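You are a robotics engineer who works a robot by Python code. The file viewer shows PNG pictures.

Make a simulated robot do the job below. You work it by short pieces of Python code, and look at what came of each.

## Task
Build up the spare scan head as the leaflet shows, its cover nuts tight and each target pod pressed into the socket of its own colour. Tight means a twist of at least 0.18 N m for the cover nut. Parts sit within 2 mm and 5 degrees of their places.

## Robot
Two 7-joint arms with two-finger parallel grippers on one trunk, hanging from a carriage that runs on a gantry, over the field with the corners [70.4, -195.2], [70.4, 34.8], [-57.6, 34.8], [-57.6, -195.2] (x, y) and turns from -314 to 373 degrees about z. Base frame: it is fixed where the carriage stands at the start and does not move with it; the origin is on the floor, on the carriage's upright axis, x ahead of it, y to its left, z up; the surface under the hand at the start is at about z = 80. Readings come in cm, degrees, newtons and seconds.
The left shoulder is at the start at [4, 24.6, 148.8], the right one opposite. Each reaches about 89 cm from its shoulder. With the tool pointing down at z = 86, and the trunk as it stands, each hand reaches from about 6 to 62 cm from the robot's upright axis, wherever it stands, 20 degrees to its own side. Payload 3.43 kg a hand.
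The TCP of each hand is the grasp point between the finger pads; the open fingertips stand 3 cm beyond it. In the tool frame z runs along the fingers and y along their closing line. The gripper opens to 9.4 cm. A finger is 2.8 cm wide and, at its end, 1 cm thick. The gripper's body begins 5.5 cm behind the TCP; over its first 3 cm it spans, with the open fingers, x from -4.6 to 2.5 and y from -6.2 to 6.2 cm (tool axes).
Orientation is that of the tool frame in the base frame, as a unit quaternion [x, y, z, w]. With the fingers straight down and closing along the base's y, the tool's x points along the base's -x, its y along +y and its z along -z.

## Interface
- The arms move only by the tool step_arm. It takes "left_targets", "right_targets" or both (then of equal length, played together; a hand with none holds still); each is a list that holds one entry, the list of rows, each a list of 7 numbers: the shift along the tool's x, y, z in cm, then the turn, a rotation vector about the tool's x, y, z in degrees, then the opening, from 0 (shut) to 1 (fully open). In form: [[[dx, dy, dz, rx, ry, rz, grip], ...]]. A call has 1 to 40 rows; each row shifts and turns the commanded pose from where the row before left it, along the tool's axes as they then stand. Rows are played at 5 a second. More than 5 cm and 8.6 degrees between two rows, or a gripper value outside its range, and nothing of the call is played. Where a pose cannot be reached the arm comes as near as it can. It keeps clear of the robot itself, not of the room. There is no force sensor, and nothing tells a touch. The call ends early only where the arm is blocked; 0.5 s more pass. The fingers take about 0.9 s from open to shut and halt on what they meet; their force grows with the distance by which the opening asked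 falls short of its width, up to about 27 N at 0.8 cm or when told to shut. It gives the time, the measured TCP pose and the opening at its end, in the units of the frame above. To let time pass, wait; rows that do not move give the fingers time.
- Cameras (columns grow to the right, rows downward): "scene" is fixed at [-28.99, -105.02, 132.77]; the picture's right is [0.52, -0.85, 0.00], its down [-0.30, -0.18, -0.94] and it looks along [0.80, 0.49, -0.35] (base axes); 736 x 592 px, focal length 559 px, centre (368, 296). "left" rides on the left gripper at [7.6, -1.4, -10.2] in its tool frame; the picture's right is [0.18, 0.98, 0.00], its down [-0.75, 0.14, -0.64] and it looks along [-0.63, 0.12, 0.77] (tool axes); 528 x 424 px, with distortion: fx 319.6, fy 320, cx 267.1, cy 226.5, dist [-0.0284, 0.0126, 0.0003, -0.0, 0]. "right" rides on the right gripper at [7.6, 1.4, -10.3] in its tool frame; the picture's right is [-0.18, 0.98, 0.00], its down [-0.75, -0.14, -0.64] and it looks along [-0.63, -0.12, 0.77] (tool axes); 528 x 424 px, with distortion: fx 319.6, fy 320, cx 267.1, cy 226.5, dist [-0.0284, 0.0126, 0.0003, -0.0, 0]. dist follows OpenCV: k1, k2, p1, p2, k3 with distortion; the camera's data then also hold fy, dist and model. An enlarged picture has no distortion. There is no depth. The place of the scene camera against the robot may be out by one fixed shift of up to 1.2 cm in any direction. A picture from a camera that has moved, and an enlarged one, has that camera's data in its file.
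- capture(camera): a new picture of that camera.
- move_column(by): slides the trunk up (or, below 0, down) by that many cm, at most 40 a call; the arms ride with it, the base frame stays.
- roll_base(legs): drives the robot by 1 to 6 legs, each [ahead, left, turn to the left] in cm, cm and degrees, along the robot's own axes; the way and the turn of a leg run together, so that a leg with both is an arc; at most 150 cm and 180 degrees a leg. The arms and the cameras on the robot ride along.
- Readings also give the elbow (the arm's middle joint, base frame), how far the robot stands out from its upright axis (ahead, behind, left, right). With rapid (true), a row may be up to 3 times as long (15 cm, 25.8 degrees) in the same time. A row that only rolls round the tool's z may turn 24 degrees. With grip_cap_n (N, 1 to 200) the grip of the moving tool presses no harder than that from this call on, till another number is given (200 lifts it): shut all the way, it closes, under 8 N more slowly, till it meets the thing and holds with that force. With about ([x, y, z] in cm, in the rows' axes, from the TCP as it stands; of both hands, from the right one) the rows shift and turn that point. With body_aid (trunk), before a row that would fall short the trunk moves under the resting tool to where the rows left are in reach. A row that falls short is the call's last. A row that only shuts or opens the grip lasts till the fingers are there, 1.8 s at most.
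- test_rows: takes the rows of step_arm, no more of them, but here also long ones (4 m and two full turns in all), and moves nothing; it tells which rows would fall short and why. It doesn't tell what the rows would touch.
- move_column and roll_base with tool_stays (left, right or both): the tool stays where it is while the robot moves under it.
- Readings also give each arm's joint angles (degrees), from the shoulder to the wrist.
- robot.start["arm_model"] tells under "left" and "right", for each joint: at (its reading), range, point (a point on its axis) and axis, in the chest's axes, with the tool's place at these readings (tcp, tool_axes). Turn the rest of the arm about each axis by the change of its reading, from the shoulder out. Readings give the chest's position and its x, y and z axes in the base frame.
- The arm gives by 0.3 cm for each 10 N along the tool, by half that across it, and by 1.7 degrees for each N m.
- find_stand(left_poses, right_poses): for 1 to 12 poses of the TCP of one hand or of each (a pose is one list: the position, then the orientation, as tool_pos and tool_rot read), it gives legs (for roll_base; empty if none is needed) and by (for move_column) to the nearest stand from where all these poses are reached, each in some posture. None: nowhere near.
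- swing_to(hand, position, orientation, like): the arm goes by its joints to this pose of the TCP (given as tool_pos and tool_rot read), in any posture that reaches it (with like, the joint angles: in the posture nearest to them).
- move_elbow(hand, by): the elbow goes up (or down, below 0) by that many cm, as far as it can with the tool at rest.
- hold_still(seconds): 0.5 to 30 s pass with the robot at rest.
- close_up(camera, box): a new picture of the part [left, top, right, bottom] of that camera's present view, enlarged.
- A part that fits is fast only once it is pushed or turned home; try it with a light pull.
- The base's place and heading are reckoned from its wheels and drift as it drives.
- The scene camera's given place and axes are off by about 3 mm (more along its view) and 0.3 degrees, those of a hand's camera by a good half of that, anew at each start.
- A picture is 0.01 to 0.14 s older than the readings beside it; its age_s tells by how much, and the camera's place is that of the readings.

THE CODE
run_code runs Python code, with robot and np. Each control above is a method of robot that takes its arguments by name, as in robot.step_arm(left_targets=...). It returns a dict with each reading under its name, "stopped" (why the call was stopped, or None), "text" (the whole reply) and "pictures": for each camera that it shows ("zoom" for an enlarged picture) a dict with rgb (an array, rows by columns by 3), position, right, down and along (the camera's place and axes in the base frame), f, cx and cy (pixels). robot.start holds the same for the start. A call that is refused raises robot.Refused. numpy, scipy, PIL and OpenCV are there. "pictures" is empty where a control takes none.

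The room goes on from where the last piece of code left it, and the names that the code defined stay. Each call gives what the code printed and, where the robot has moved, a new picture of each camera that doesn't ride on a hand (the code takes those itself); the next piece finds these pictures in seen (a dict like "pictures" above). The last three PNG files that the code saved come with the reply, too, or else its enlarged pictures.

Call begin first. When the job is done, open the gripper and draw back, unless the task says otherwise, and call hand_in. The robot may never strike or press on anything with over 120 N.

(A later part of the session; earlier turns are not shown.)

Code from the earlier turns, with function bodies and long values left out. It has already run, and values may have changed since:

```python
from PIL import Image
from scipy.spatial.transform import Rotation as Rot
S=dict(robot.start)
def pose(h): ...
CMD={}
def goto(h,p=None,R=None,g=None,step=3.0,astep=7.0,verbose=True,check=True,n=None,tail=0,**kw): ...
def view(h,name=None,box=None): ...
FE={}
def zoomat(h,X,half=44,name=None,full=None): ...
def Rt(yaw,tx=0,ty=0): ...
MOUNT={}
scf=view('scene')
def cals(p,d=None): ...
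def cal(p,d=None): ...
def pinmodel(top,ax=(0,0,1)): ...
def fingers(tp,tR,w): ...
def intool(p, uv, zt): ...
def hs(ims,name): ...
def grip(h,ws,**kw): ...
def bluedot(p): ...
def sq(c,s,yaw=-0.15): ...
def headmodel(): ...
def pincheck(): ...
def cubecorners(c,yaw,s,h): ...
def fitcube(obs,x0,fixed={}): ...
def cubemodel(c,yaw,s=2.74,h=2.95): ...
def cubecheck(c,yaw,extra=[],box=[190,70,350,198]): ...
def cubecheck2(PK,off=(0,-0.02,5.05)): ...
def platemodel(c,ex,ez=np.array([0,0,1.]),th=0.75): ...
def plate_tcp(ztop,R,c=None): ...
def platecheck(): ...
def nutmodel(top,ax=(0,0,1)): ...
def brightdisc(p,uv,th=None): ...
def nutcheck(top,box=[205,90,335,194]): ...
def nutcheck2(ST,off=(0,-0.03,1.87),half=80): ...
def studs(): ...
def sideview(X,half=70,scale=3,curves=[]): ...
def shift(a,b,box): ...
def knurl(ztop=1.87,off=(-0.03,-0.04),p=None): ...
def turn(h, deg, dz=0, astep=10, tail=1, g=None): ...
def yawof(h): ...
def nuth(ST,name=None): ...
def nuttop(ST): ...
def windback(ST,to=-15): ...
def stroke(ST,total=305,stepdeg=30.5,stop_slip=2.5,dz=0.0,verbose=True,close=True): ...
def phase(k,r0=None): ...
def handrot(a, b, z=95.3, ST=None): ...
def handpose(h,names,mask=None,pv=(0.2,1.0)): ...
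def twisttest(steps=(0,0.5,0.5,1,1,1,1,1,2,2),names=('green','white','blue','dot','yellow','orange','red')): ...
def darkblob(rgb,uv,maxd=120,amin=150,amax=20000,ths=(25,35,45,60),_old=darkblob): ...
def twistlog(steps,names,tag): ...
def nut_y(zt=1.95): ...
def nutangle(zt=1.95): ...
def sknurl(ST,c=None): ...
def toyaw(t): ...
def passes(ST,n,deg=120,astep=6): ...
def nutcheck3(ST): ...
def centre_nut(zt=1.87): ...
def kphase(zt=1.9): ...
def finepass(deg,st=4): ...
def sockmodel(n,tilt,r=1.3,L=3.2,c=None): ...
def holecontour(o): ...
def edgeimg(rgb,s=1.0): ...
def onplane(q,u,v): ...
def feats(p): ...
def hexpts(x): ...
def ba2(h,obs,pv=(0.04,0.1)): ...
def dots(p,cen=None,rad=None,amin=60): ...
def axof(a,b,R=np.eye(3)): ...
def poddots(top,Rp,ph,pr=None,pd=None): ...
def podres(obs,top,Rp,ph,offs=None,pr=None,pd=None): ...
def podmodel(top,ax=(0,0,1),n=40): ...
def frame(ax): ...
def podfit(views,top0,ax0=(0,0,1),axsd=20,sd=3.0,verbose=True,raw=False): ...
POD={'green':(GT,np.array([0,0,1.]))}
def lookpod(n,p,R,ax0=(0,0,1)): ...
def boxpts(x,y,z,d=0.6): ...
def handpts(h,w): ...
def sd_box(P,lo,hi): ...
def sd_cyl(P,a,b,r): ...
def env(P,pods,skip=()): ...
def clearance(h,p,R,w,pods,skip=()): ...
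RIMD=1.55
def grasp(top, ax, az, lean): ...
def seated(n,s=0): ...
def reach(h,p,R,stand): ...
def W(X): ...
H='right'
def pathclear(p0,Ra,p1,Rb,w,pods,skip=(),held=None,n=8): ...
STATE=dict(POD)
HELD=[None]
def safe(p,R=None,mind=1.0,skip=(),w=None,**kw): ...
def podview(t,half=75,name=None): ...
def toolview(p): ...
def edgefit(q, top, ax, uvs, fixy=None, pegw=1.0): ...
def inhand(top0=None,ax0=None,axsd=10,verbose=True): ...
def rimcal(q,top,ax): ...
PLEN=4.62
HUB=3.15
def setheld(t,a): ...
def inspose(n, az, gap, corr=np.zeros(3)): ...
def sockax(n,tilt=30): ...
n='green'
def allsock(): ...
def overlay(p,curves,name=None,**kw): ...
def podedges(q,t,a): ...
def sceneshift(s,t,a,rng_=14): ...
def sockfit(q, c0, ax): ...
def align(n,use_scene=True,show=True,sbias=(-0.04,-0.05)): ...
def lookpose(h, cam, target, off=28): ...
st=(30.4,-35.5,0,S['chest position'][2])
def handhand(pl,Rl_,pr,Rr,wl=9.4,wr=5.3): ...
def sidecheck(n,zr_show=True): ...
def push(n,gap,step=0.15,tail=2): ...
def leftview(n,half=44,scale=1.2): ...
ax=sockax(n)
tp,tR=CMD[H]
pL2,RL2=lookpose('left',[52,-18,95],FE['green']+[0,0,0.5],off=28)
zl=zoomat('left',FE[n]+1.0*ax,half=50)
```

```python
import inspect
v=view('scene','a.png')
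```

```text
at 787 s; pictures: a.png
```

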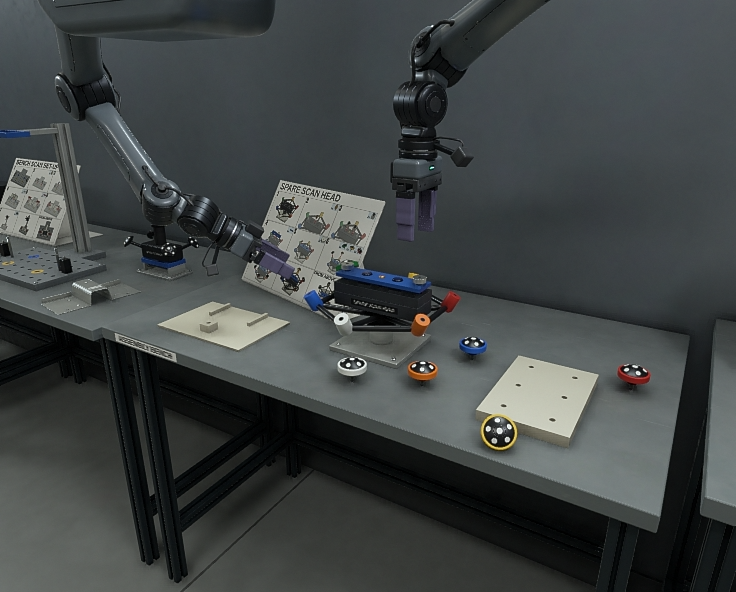

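```python
n='yellow'
gp,gR=grasp(*POD[n],21,30); print(gp,gR)
print(clearance(H,gp,gR,7.4,{k:v for k,v in STATE.items() if k!=n}))
up=-gR[:,2]
safe(np.array([50,-75,106.]),gR,g=7.4/9.4)
safe(gp+up*12,gR,g=7.4/9.4)
safe(gp+up*5.5,gR,g=7.4/9.4,tail=2,mind=0.6)
top,axx=POD[n]
z=podview(top-1.5*axx,half=85); s=zoomat('scene',top-1.5*axx,half=61,full=scf)
t,a,c,k=podfit([z,s],top,axx); t1,a1,c,k=podfit([z],top,axx)
hs([overlay(z,podmodel(t,a),None,scale=1.5,gain=1.4),overlay(s,podmodel(t,a),None,crop=(t-1.5*a,106),scale=3,gain=1.4)],'s.png')
```

```text
[ 43.394 -84.537  84.248] [[ 0.891  0.358  0.28 ]
 [ 0.341 -0.934  0.112]
 [ 0.301 -0.004 -0.954]]
(0.85, 'finger', 'table')
right cmd [ 50. -75. 106.] err [-0.05 -0.04  0.02] [-0.27 -0.37  0.09] w 7.4 t 790.8 q [  61.   98. -128.  129.   -8.  -27. -111.]
   clearance (9.5, 'finger', 'head')
right cmd [ 40.039 -85.876  95.691] err [-0.029 -0.034  0.019] [ 0.04 -0.19  0.15] w 7.4 t 792.7 q [  39.   88. -134.  102.   22.   -8. -114.]
   clearance (9.27, 'finger', 'pod_yellow')
right cmd [ 41.856 -85.151  89.493] err [ 0.034  0.011 -0.183] [ 0.06 -0.31  0.15] w 7.4 t 793.8 q [  27.   76. -124.   91.   23.   -8. -108.]
   clearance (3.43, 'finger', 'pod_yellow')
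top [ 42.606 -84.688  83.594] axis [-0.686 -0.266  0.677] tilt 47.4 dots [4, 6] cost 4.8
top [ 42.552 -84.617  83.466] axis [-0.683 -0.268  0.679] tilt 47.2 dots [4] cost 0.1
at 794 s; pictures: scene, s.png
```

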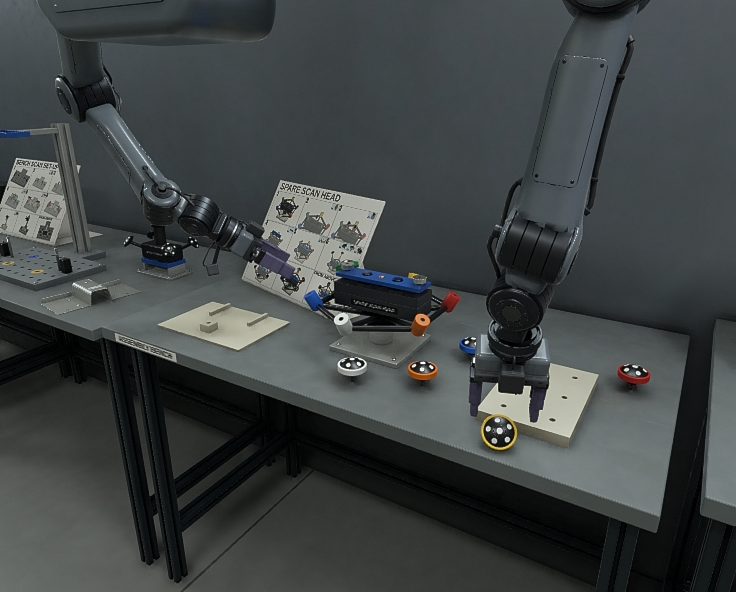

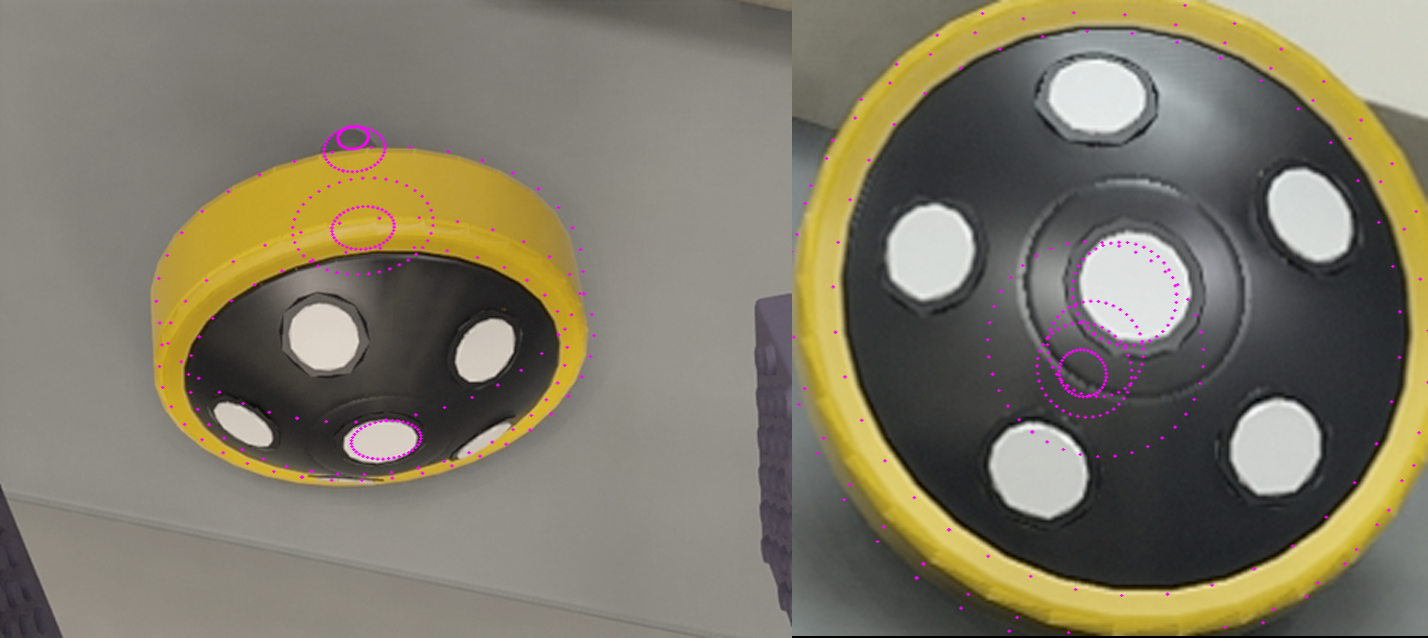

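```python
POD[n]=((t+t1)/2,(a+a1)/np.linalg.norm(a+a1)); STATE.pop(n)
gp,gR=grasp(*POD[n],21,30); print(gp)
safe(gp+up*2,gR,step=1.2,mind=0.5)
safe(gp+np.array([0,0,0.05]),gR,step=0.5,tail=2,mind=0.5)
t,a,im=inhand(); s=zoomat('scene',gp-[0,0,1.5],half=61,full=scf)
hs([im,overlay(s,podmodel(*POD[n]),None,scale=1.1,gain=1.4)],'s.png')
```

```text
[ 43.117 -84.451  84.293]
right cmd [ 42.557 -84.674  86.2  ] err [-0.027 -0.026  0.04 ] [-0.27  0.    0.11] w 7.4 t 794.8 q [  25.   70. -123.   84.   23.   -8. -105.]
   clearance (2.66, 'finger', 'tray')
right cmd [ 43.117 -84.451  84.343] err [ 0.073 -0.099  0.017] [-0.27  0.    0.11] w 7.4 t 796.0 q [  24.   66. -122.   80.   23.   -8. -103.]
   clearance (0.94, 'finger', 'table')
dots [4] cost 0.8 rim [-0.113 -0.073  2.143] tip [ 1.446 -0.085  4.857] lean 29.86 side 0.22
edges 0.011 -0.007 0.017 rim [-0.043 -0.041  2.056] tip [ 1.54  -0.021  4.756] lean 30.38 side -0.37
at 796 s; pictures: scene, s.png
```

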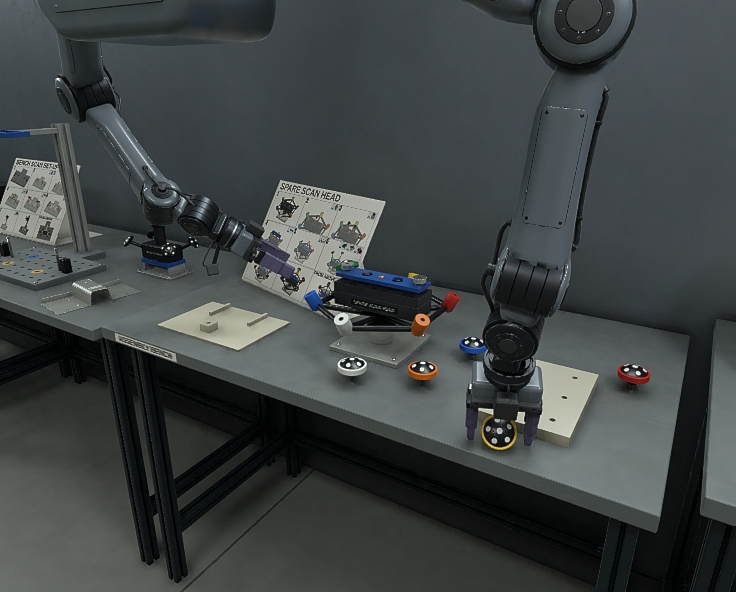

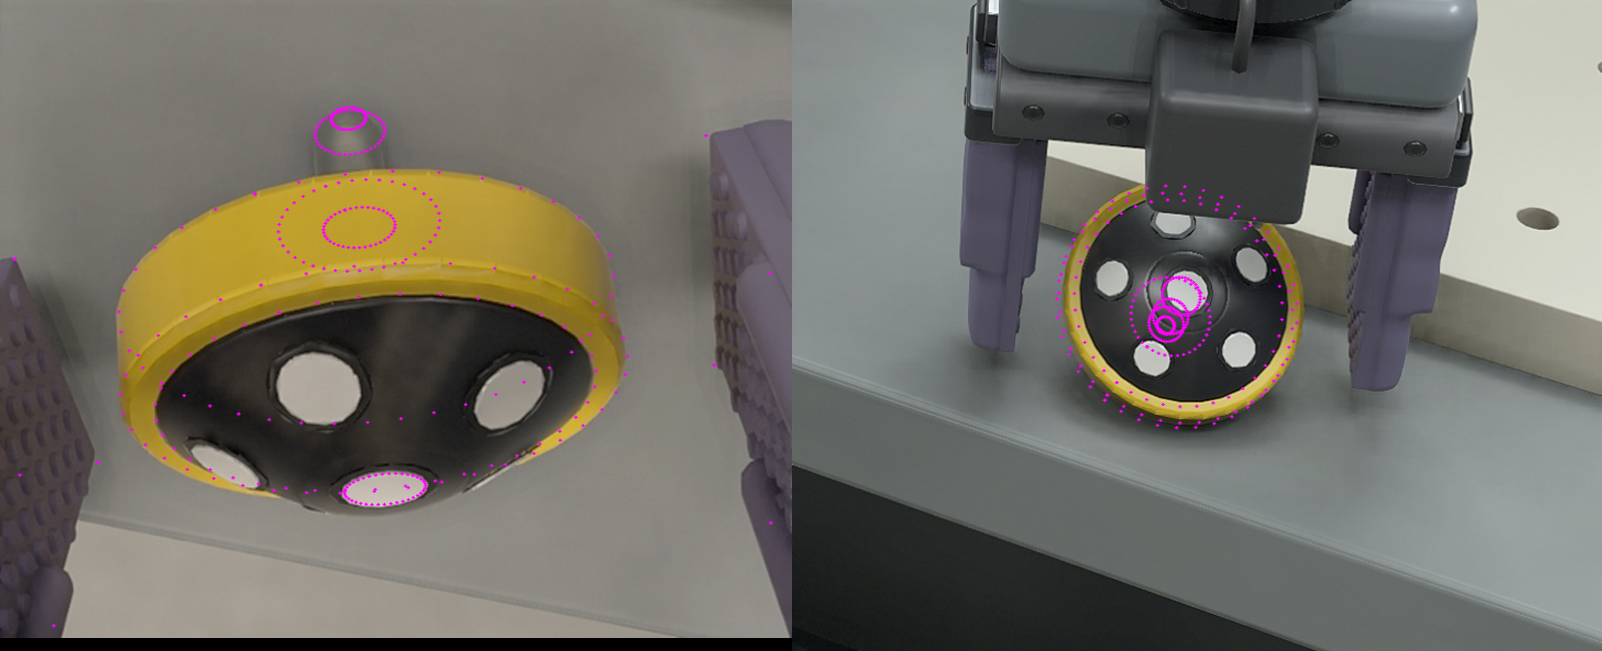

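```python
p0,R0=CMD[H]
goto(H,p0+R0@np.array([-0.02,-0.06,0.05]),tail=1)
grip(H,[6.4,5.9,5.55,5.2,4.7,4.0,2.0,0,0])
p0,R0=CMD[H]
goto(H,p0+[0,0,1.5],step=0.5); goto(H,p0+[0,0,7],step=1.5,tail=2)
t,a,im=inhand(); s=zoomat('scene',CMD[H][0]-[0,0,1.5],half=61,full=scf)
tp,tR=CMD[H]
du,dv,sh=sceneshift(s,tp+tR@t,tR@a); print(du,dv,sh, pose(H)[0]-tp)
hs([im,overlay(s,podmodel(tp+tR@t,tR@a),None,scale=1.1,gain=1.4)],'s.png')
```

```text
right cmd [ 43.091 -84.396  84.29 ] err [ 0.099 -0.124  0.07 ] [-0.27  0.    0.11] w 7.4 t 796.5 q [  24.   66. -122.   80.   23.   -8. -103.]
width 5.2 t 799.3
right cmd [ 43.091 -84.396  85.79 ] err [-0.101 -0.074 -0.09 ] [-0.27  0.    0.11] w 5.2 t 800.2 q [  25.   69. -122.   84.   22.   -8. -105.]
right cmd [ 43.091 -84.396  91.29 ] err [0.089 0.026 0.04 ] [-0.27  0.    0.11] w 5.2 t 801.5 q [  29.   80. -121.   96.   19.  -10. -110.]
dots [3] cost 0.4 rim [-0.1   -0.003  2.143] tip [ 1.449 -0.033  4.863] lean 29.66 side 0.55
edges 0.011 -0.008 0.014 rim [-0.025  0.017  2.074] tip [1.571 0.009 4.766] lean 30.66 side 0.14
0.2764087646820202 -0.21031101660588492 [ 0.21  -0.195  0.196] [0.089 0.026 0.04 ]
at 802 s; pictures: scene, s.png
```

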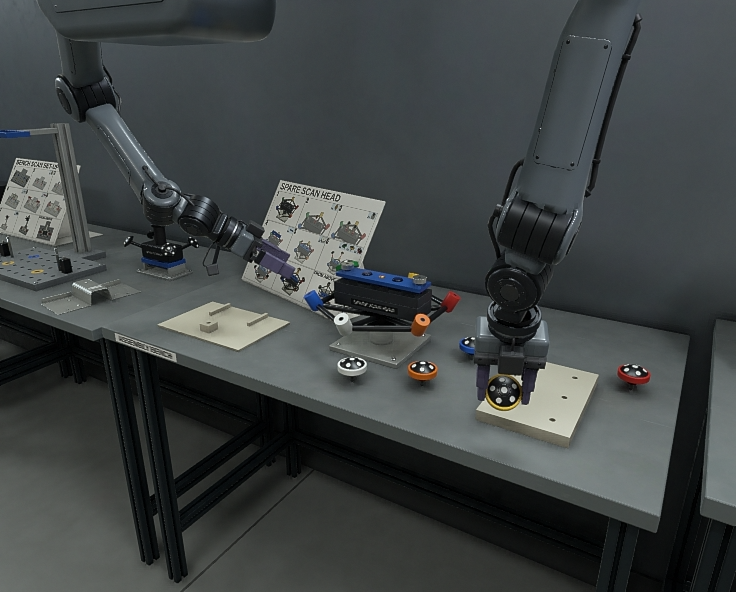

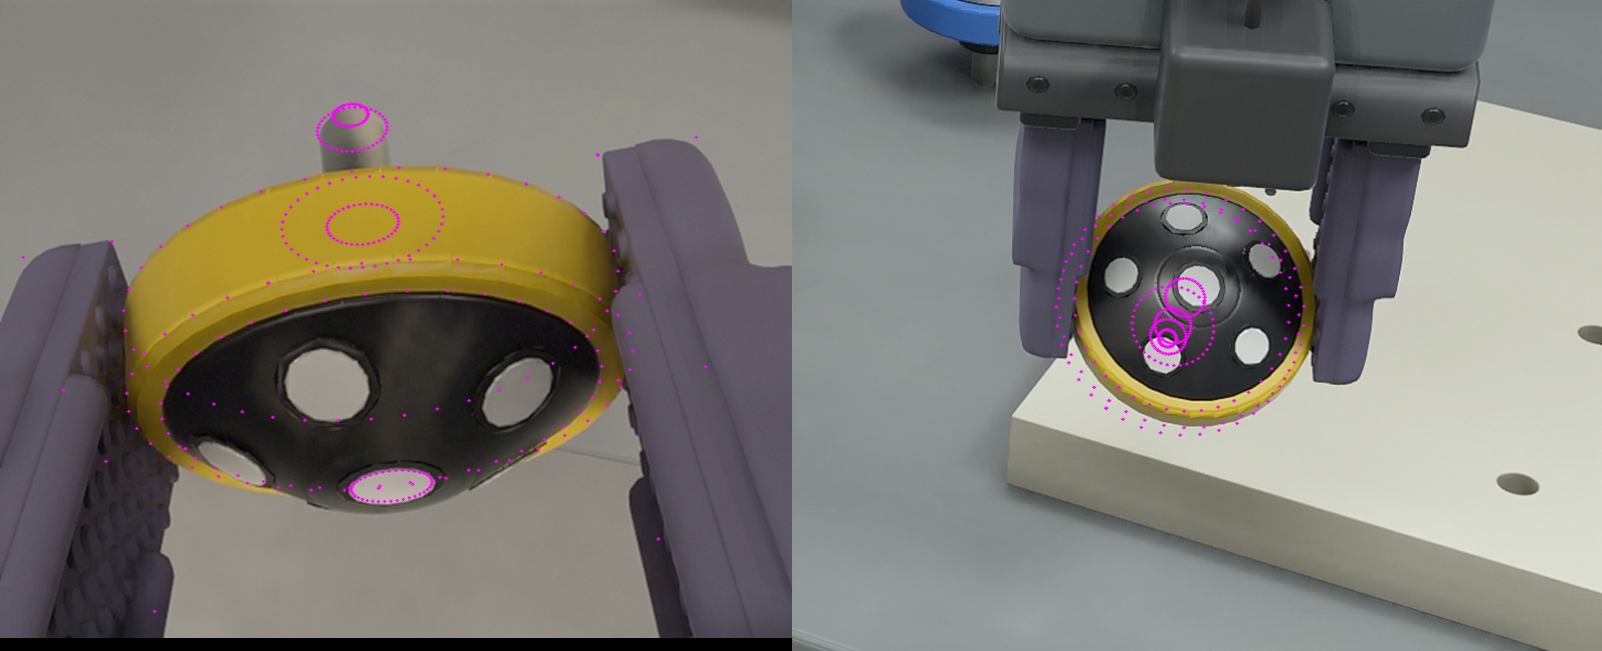

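```python
def trueheld(t,a,k=0.13):
    cam=MOUNT[H][0]; r=(t-RIMD*a)-cam; r/=np.linalg.norm(r); setheld(t+k*r,a); print('held rim',HELD[0][0]-RIMD*HELD[0][1])
trueheld(t,a)
AZ=200; CORR=np.zeros(3)
p,Ri=inspose(n,AZ,7); print(p,Ri, FE[n])
safe(np.array([46,-80,103.]),step=2.5,mind=0.8)
print(reach(H,p,Ri,st))
print(np.degrees(Rot.from_matrix(CMD[H][1].T@Ri).as_rotvec()))
l=view('left'); 
hs([overlay(l,sockmodel(n,30,r=1.385)[:2],None,scale=1.5,gain=1.4)],'s.png')
```

```text
held rim [-0.093  0.004  2.184]
[ 84.776 -51.748 102.421] [[-0.942 -0.336 -0.024]
 [-0.333  0.921  0.2  ]
 [-0.045  0.196 -0.98 ]] [ 79.775 -51.281  91.566]
right cmd [ 46. -80. 103.] err [-0.12  0.1   0.06] [-0.27  0.    0.11] w 5.2 t 803.1 q [  35.   98. -112.  122.    3.  -18. -115.]
   clearance (5.64, 'held', 'tray')
(np.float64(30.941327910327963), array([  73.236,   23.522, -109.654,   63.533,  -53.059,    6.909,  112.529]))
[  22.389   16.446 -174.936]
at 803 s; pictures: scene, s.png
```

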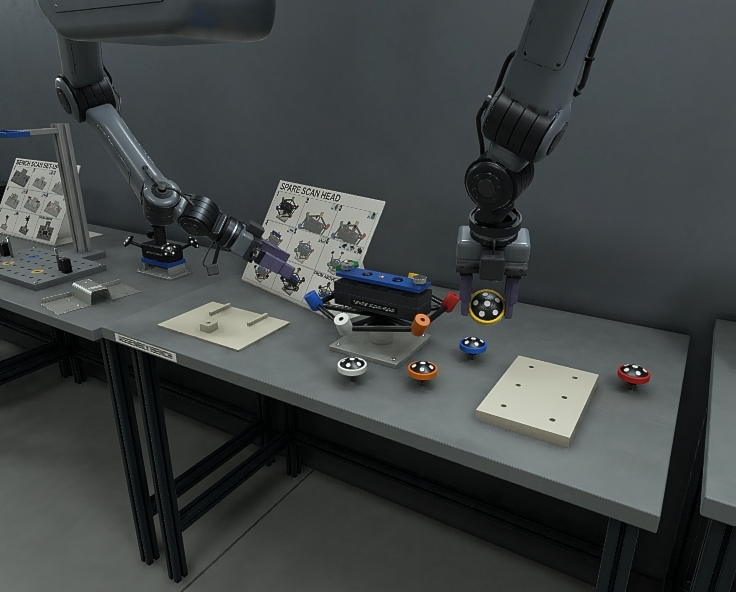

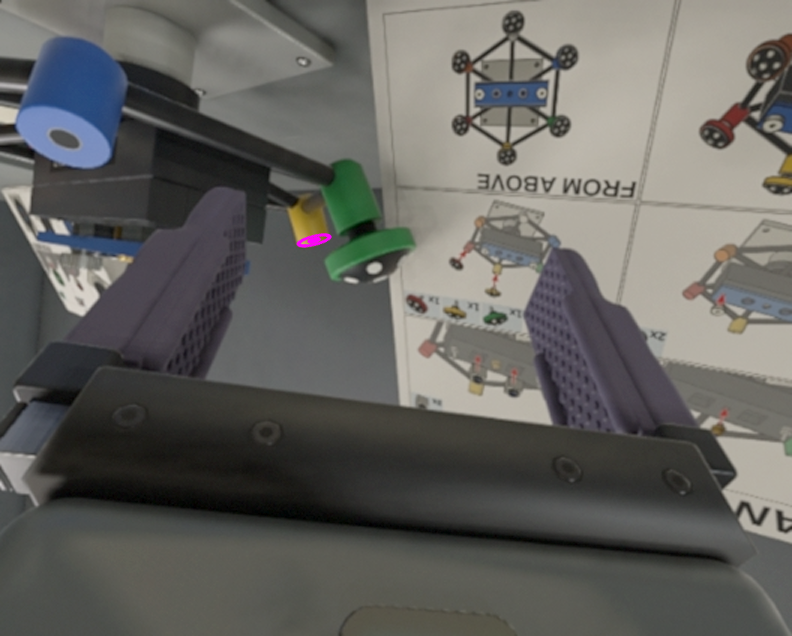

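```python
safe(np.array([58,-70,108.]),Rt(90),step=2.5)
safe(np.array([76,-58,108.]),Ri,step=2.5)
safe(p,Ri,step=2,tail=2)
d,gap,lat=align(n,use_scene=False)
print(handhand(*CMD['left'],*CMD['right']))
```

```text
right cmd [ 58. -70. 108.] err [-0.11  0.07 -0.06] [-0.11 -0.01  0.16] w 5.2 t 806.0 q [  51.   79.  -88.  117.  -57.   -5. -170.]
   clearance (10.18, 'held', 'head')
Traceback (most recent call last):
  File "code132", line 2, in <module>
    safe(np.array([76,-58,108.]),Ri,step=2.5)
    ~~~~^^^^^^^^^^^^^^^^^^^^^^^^^^^^^^^^^^^^^
  File "code108", line 33, in safe
    kw.setdefault('astep',8); r=goto(H,p,R,**kw); print('   clearance',c); return r
                                ~~~~^^^^^^^^^^^^
  File "code18", line 21, in goto
    if 'every row is in reach' not in t: raise Short(t)
                                         ^^^^^^^^^^^^^^
Short: right hand would fall short: row 3, 4, 5, 6, 7, 8, 9, 10, 11, 12 (row 3: joint 3, 7 at its end (1 is at the shoulder); short by 1.7 cm and 8.0 degrees; another posture of the arm reaches the last pose; with body_aid the robot looks for a place from which the rows are in reach)
at 806 s; pictures: scene
```

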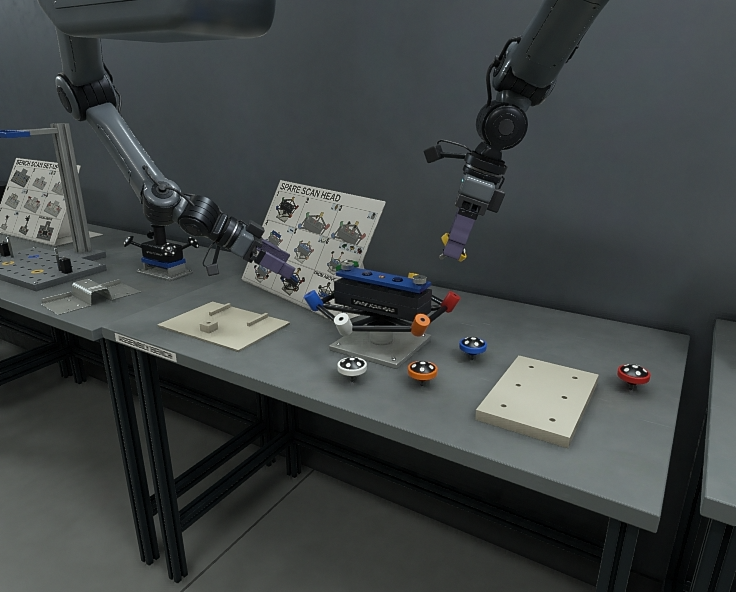

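```python
import types
used={}
def names(co):
    s=set(co.co_names)
    for c in co.co_consts:
        if isinstance(c,types.CodeType): s|=names(c)
    return s
for k,f in list(globals().items()):
    if isinstance(f,types.FunctionType) and f.__globals__ is globals():
        for nm in names(f.__code__):
            if nm in globals() and not isinstance(globals()[nm],(types.FunctionType,types.ModuleType,type)): used.setdefault(nm,[]).append(k)
print({k:v[:6] for k,v in used.items()})
R0=np.diag([-1.,1,-1]); print(Rt(90), CMD[H], S['right_joint angles'])
```

```text
{'robot': ['zoom', 'play', 'goto', 'test', 'cap', 'zf'], 'S': ['upd', 'pose', 'goto', 'chest', 'swing', 'grip'], 'r_': ['goto', 'ik', 'ikm', 'ba', 'locate', 'fitscene'], 'RES': ['goto', 'swing'], 'G': ['goto', 'test', 'grip', 'turn'], 'CMD': ['goto', 'swing', 'view', 'pincheck', 'cubecheck', 'cubecheck2'], 'AM': ['fk', 'ik', 'sols', 'ikm', 'swing'], 'x': ['ik', 'ikm', 'ba', 'locate', 'fitscene', 'fitcube'], 'rng': ['sols', 'handpts'], 'GM': ['visible'], 'OBS': ['survey', 'locate'], 'FE': ['survey', 'ba', 'locate', 'handpose', 'sockmodel', 'env'], 'VID': ['survey', 'locate'], 'VIEWS': ['survey', 'nominal'], 'R0': ['Rt'], 'NOM': ['ba', 'ba2'], 'line': ['ortho'], 'DV': ['locate', '_cal'], 'SCD': ['cals'], 'MOUNT': ['_cal', 'toolview', 'lookpose', 'trueheld'], 'TIP': ['fingers'], 'HC': ['headmodel', 'pincheck', 'platecheck'], 'c_': ['cubecorners', 'knurl', 'nut_y', 'sknurl', 'kphase', 'poddots'], 'SC': ['plate_tcp'], 'POFF': ['plate_tcp', 'platecheck'], 'ST1': ['studs'], 'ST2': ['studs'], 'scf': ['sideview', 'nuttop', 'sknurl', 'lookpod', 'align'], 'ZN': ['stroke'], 'CUR': ['centre_nut'], 'NOFF': ['nutcheck3'], 'nrm': ['onplane'], 'c': ['onplane'], 'sift': ['feats'], 'SANG': ['hexpts', '_sockax', 'allsock'], 'HEX':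 ['ba2', 'W'], 'PR': ['poddots'], 'PD': ['poddots'], 'PROF': ['podmodel'], 'POD': ['lookpod'], 'PODS': ['lookpod'], 'TRAY': ['env'], 'LN': ['env'], 'LEAF': ['env'], 'ORDER': ['env'], 'RIMD': ['grasp', 'inhand', 'trueheld'], 'RIMZ': ['grasp'], 'FS': ['W'], 'H': ['pathclear', 'safe', 'podview', 'inhand', 'align', 'sidecheck'], 'HELD': ['safe', 'setheld', 'inspose', 'align', 'sidecheck', 'trueheld'], 'STATE': ['safe'], 'AX0': ['inhand'], 'TOP0': ['inhand'], 'RLO': ['edgefit', 'rimcal', 'podedges'], 'RIN': ['edgefit', 'rimcal', 'podedges'], 'PLEN': ['inspose', 'align', 'sidecheck'], 'CORR': ['sidecheck', 'push'], 'dl': ['sidecheck', 'leftview'], 'AZ': ['push'], 'HUB': ['leftview']}
[[-0. -1.  0.]
 [-1.  0.  0.]
 [ 0.  0. -1.]] (array([ 58., -70., 108.]), array([[-0.341,  0.934, -0.112],
       [ 0.892,  0.358,  0.276],
       [ 0.298, -0.006, -0.955]])) [50.9, 78.9, -87.7, 117.0, -56.8, -5.0, -169.9]
at 806 s; pictures: none, as the robot has not moved
```

```python
safe(np.array([58,-70,108.]),Rt(200),step=2.5)
safe(np.array([62,-68,108.]),Rt(90),step=2.5)
safe(np.array([78,-57,108.]),Ri,step=2.5)
safe(p,Ri,step=2,tail=2)
d,gap,lat=align(n,use_scene=False)
print(handhand(*CMD['left'],*CMD['right']))
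```

```text
right cmd [ 58. -70. 108.] err [-0.01  0.2   0.02] [-0.19 -0.27 -0.08] w 5.2 t 808.9 q [ 47.  75. -83. 124. -65. -28. -68.]
   clearance (9.72, 'held', 'head')
right cmd [ 62. -68. 108.] err [-0.06  0.06 -0.09] [ 0.08 -0.08  0.16] w 5.2 t 812.0 q [ 46.  67. -78. 118. -71. -27.  44.]
   clearance (8.51, 'held', 'head')
right cmd [ 78. -57. 108.] err [-0.03  0.17  0.12] [-0.02  0.14  0.06] w 5.2 t 814.1 q [ 57.  42. -76.  86. -73. -13. 108.]
   clearance (6.54, 'held', 'head')
right cmd [ 84.776 -51.748 102.421] err [-0.046  0.128  0.129] [-0.11  0.01  0.05] w 5.2 t 816.0 q [ 59.  24. -80.  57. -68. -11.  96.]
   clearance (5.62, 'body', 'leaflet')
hole score 5.7 widths [1.2 1.2] range err 3.25 reading [-0.046  0.128  0.129]
hand offset [-0.418 -0.339  1.607] res [  0.    0.   13.1 -13.1] gap 8.18 lateral [-1.009 -0.339  0.583] 1.213
27.2
at 816 s; pictures: scene, s.png
```

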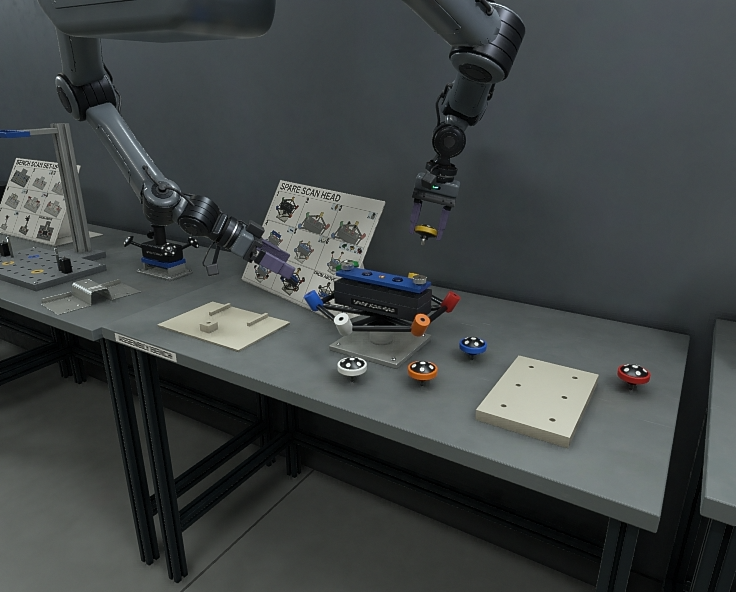

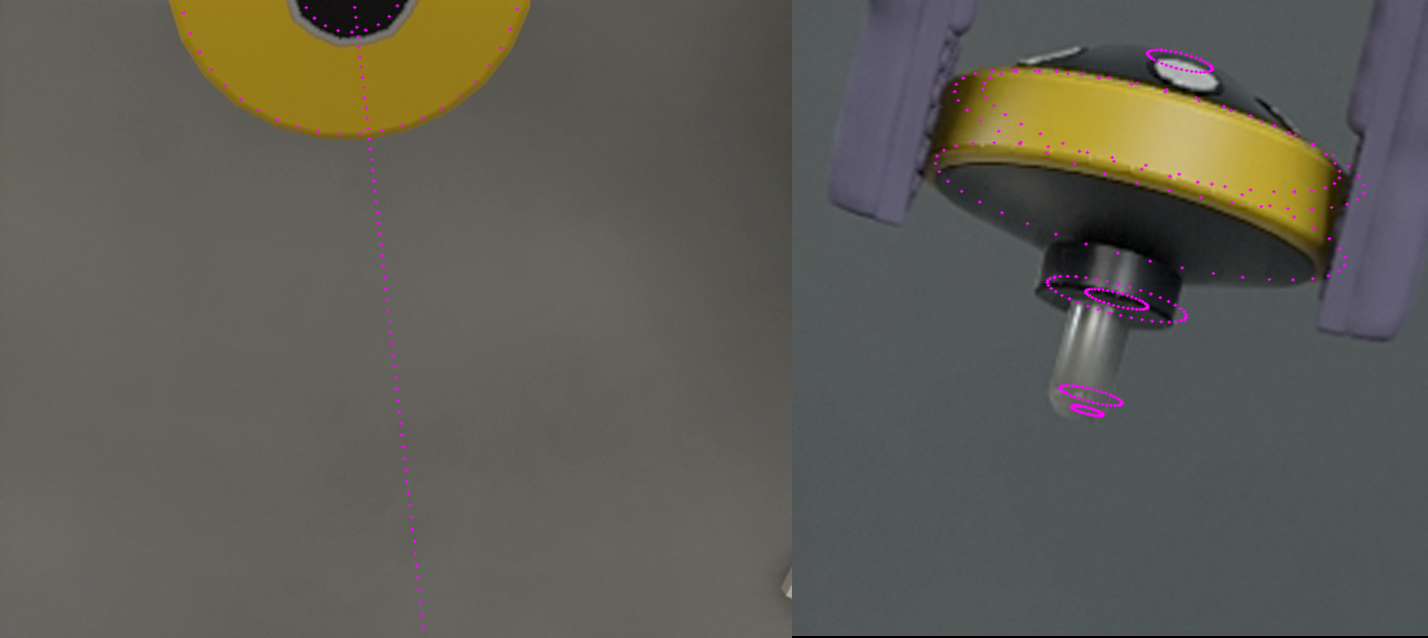

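```python
p,Ri=inspose(n,AZ,2.5); safe(p,Ri,step=1.2,tail=2)
d,gap,lat=align(n,use_scene=False)
import shutil; shutil.copy('s.png','s1.png')
sidecheck(n)
```

```text
right cmd [ 82.526 -51.75   98.524] err [0.174 0.08  0.026] [-0.11  0.01  0.05] w 5.2 t 817.3 q [ 56.  24. -83.  58. -62. -11.  96.]
   clearance (2.5, 'held', 'sock_yellow')
hole score 13.6 widths [1.388 1.382] range err 0.00 reading [0.174 0.08  0.026]
hand offset [-0.134 -0.019 -0.061] res [ 0.  -0.   0.2 -0.2] gap 2.38 lateral [-0.074 -0.019  0.043] 0.088
right cam: gap 2.39 lateral [-0.086 -0.023  0.05 ] widths [1.388 1.378]
at 817 s; pictures: scene, s1.png, s.png
```

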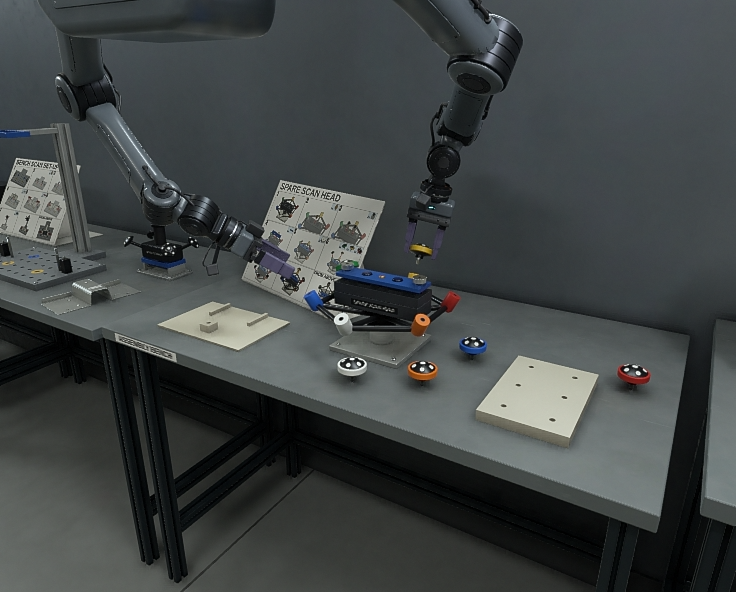

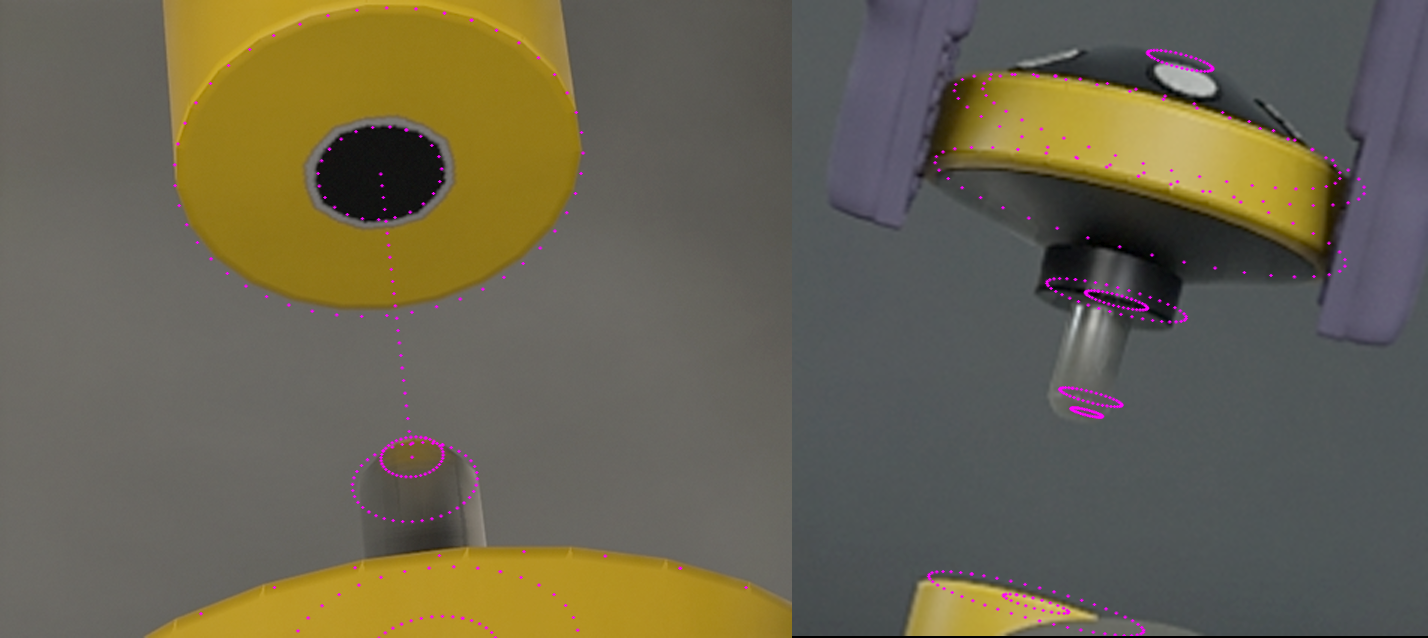

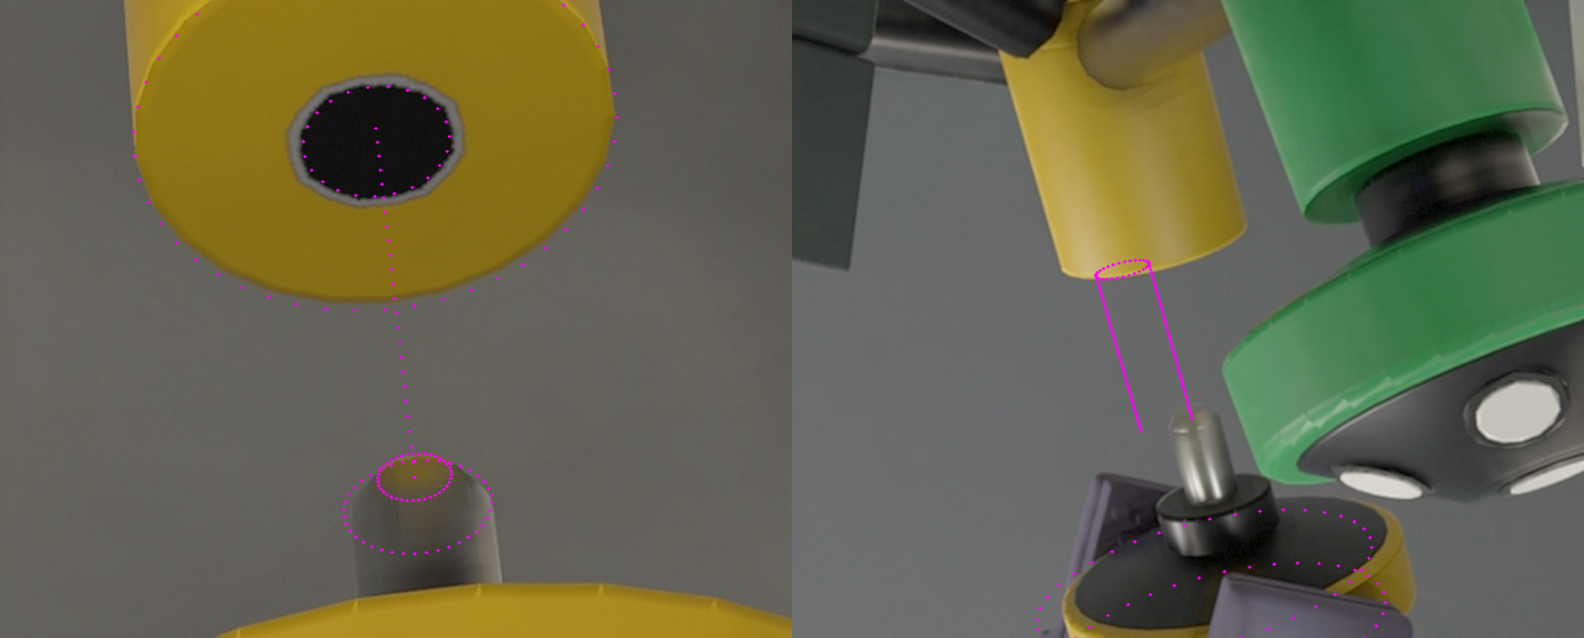

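```python
CORR=-d*np.array([1,1,1])
goto(H,inspose(n,AZ,0.7,CORR)[0],step=0.5,tail=2)
def check3(n,lefthalf=44,scene=True):
    tp,tR=CMD[H]; t,a=HELD[0]; ax=sockax(n); tip=tp+tR@(t-PLEN*a)
    zr=zoomat(H,(FE[n]+CORR+tip)/2,half=44); q=cal(zr); uv,c,wd,sc_=sockfit(q,FE[n]+CORR,ax); d_=FE[n]-c
    axis=[np.array([tip+d_-k*ax for k in np.arange(0,(tip+d_-FE[n])@ax+0.01,0.1)]+[tip+d_])]
    i1=overlay(cal(zr,np.r_[d_,0,0,0]),sockmodel(n,30,r=1.385)[:2]+podmodel(tp+d_+tR@t,tR@a)[5:]+axis,None,scale=1.3,gain=1.4,raw=True)
    rel=tip+d_-FE[n]; print('right cam: gap',round(rel@ax,2),'lateral',rel-(rel@ax)*ax,'widths',np.round(wd,3),'score',round(sc_,1))
    ims=[i1]
    if lefthalf: ims.append(overlay(zoomat('left',FE[n]+0.8*ax,half=lefthalf),[],None,scale=1.3,gain=1.5))
    if scene: ims.append(overlay(zoomat('scene',FE[n]+0.8*ax,half=61,full=scf),[],None,crop=(FE[n]+0.8*ax,92),scale=3,gain=1.5))
    hs(ims,'s.png'); return rel
rel=check3(n,scene=False)
```

```text
right cmd [ 81.76  -51.731  97.027] err [0.01  0.081 0.003] [-0.11  0.01  0.05] w 5.2 t 818.6 q [ 55.  24. -83.  57. -61. -11.  95.]
right cam: gap 0.77 lateral [ 0.036  0.052 -0.021] widths [1.379 1.378] score 11.6
at 819 s; pictures: scene, s.png
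```

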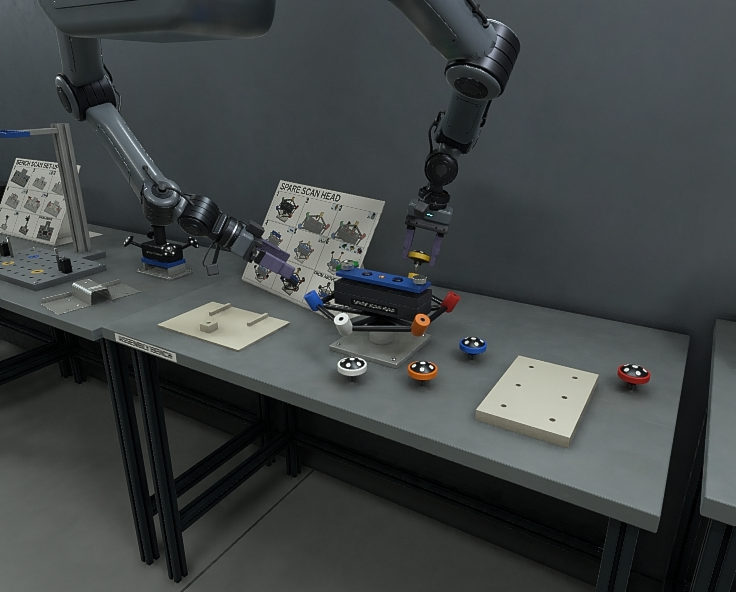

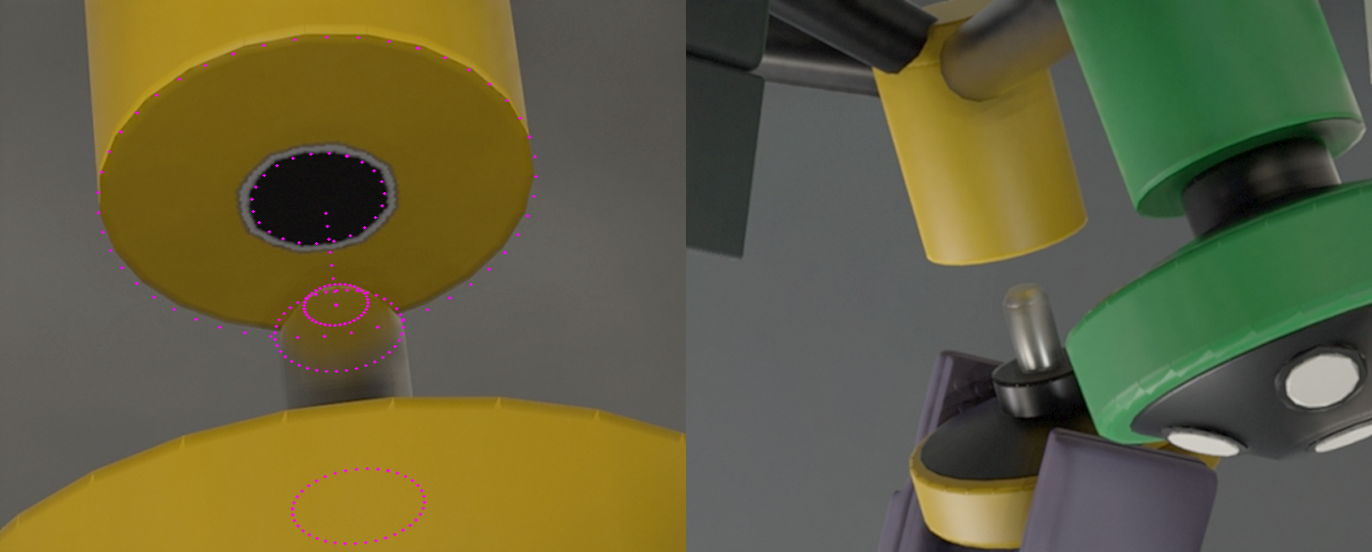

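```python
ax=sockax(n); CORR=CORR-0.7*(rel-(rel@ax)*ax)-0.05*ax
ims=[]
for g_ in(0.1,-0.6,-1.1):
    push(n,g_); ims.append(overlay(zoomat('left',FE[n]+0.8*ax,half=44),[],None,scale=1.0,gain=1.5))
hs(ims,'s1.png')
t,a,im=inhand(); hs([im],'s.png')
```

```text
gap cmd 0.1 lag by reading 0.08 side [-0.06  0.09  0.04] w 5.2
gap cmd -0.6 lag by reading 0.16 side [ 0.08 -0.1  -0.05] w 5.2
gap cmd -1.1 lag by reading 0.26 side [ 0.11  0.07 -0.06] w 5.2
dots [3] cost 0.4 rim [-0.098 -0.002  2.154] tip [ 1.443 -0.026  4.879] lean 29.5 side 0.43
edges 0.011 -0.008 0.022 rim [-0.033  0.027  2.091] tip [1.545 0.035 4.794] lean 30.28 side -0.15
at 823 s; pictures: scene, s1.png, s.png
```

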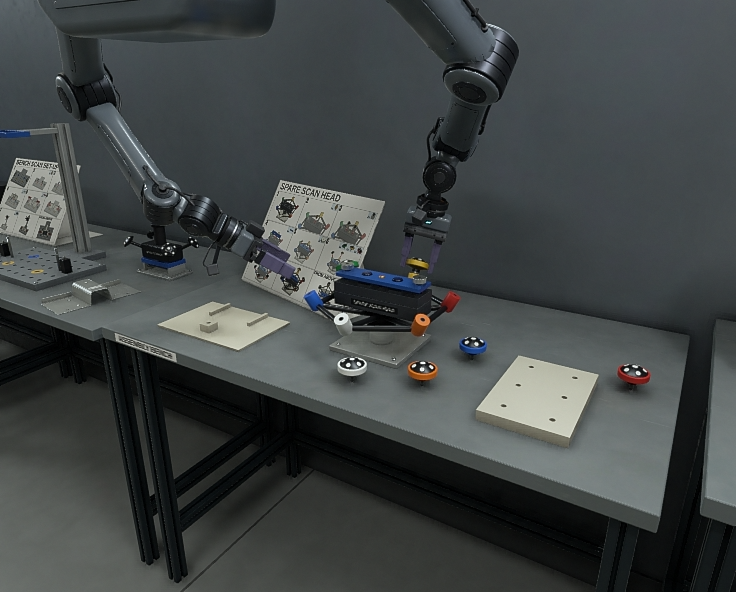

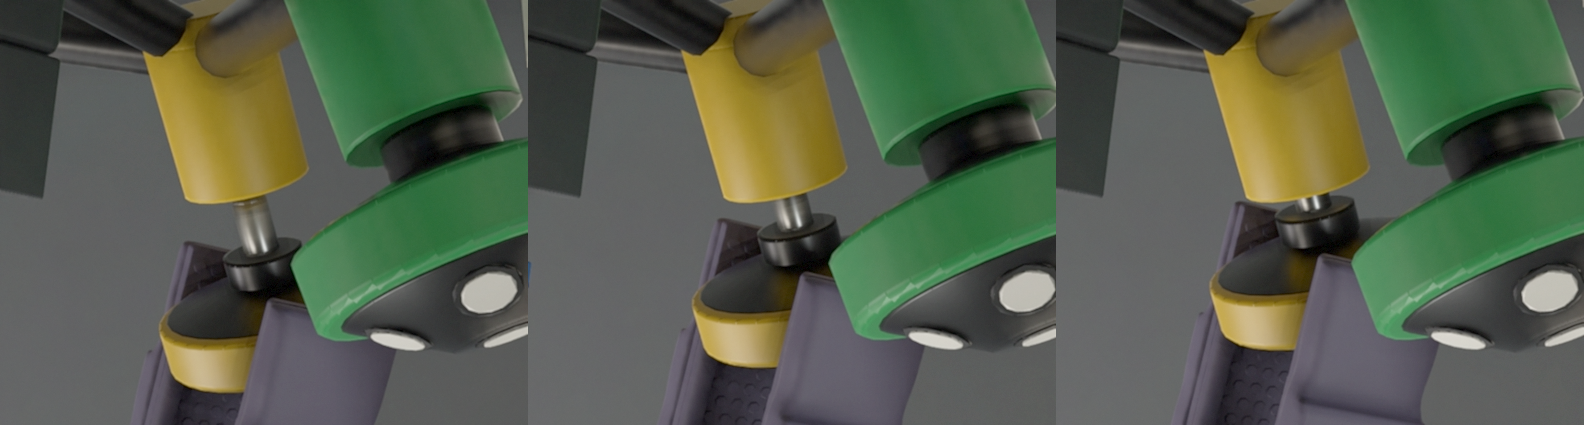

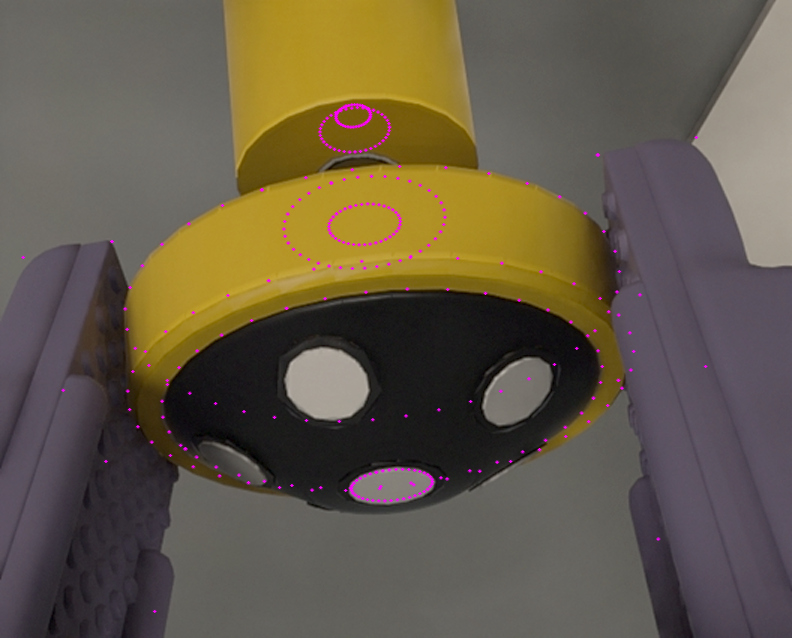

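```python
ims=[]
for g_ in(-1.5,-1.8,-2.05,-2.3):
    push(n,g_); ims.append(overlay(zoomat('left',FE[n]+0.8*ax,half=44),[],None,crop=None,scale=1.0,gain=1.5))
hs(ims,'s1.png')
t,a,im=inhand(); hs([im],'s.png')
```

```text
right cmd [ 80.61  -51.769  95.093] err [0.17  0.099 0.347] [-0.02  0.14  0.06] w 5.2 t 824.0 q [ 53.  24. -83.  57. -59. -11.  94.]
gap cmd -1.5 lag by reading 0.46 side [ 0.03  0.08 -0.01] w 5.2
right cmd [ 80.46  -51.769  94.833] err [0.29  0.169 0.457] [0.09 0.16 0.06] w 5.2 t 825.1 q [ 52.  24. -83.  57. -58. -11.  94.]
gap cmd -1.8 lag by reading 0.61 side [ 0.07  0.15 -0.04] w 5.2
right cmd [ 80.335 -51.769  94.616] err [0.325 0.119 0.394] [0.09 0.16 0.06] w 5.2 t 826.0 q [ 52.  24. -83.  57. -58. -11.  94.]
gap cmd -2.05 lag by reading 0.57 side [ 0.12  0.1  -0.07] w 5.2
right cmd [ 80.21  -51.769  94.4  ] err [0.45  0.129 0.61 ] [-0.02  0.14  0.06] w 5.2 t 826.9 q [ 52.  24. -83.  57. -58. -12.  94.]
gap cmd -2.3 lag by reading 0.82 side [ 0.12  0.11 -0.07] w 5.2
dots [3] cost 0.4 rim [-0.098 -0.002  2.153] tip [ 1.445 -0.026  4.876] lean 29.55 side 0.45
edges 0.009 -0.006 0.040 rim [-0.037  0.007  2.093] tip [ 1.544 -0.013  4.794] lean 30.35 side 0.38
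at 827 s; pictures: scene, s.png
```

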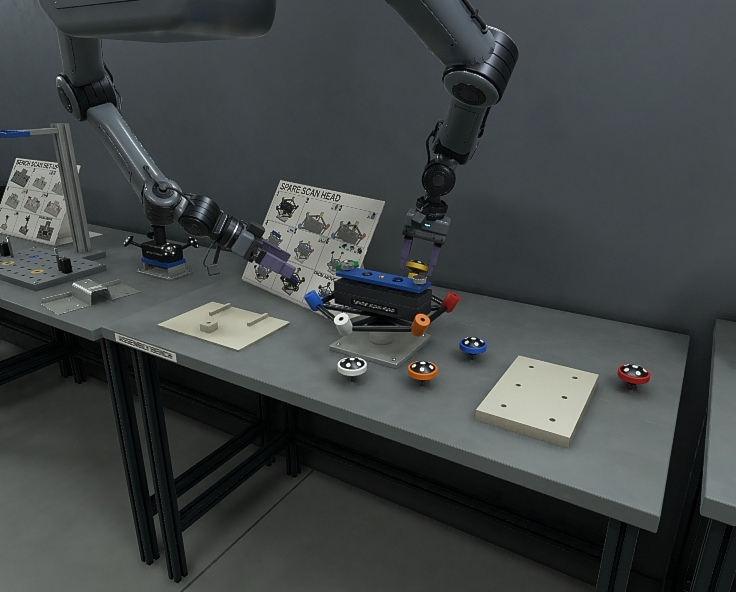

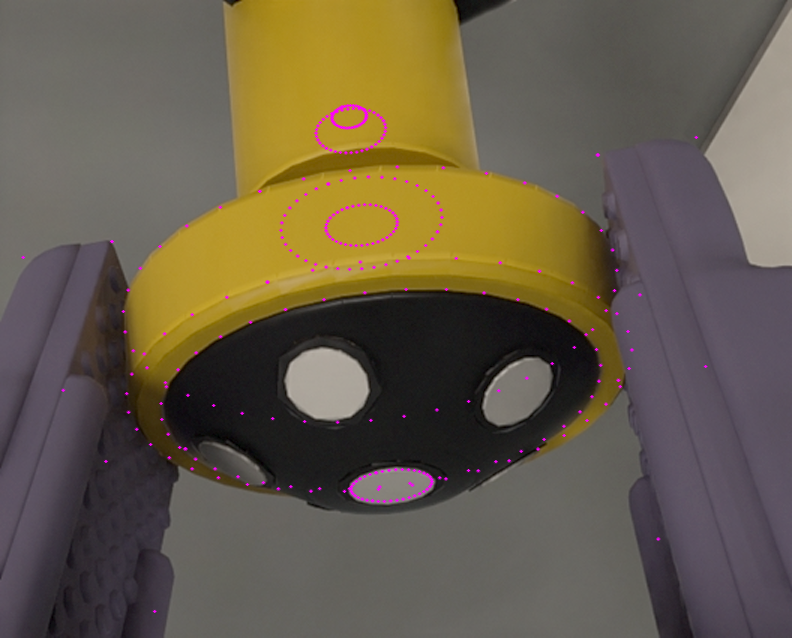

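```python
hs(ims,'s2.png')
```

```text
at 827 s; pictures: none, as the robot has not moved
```

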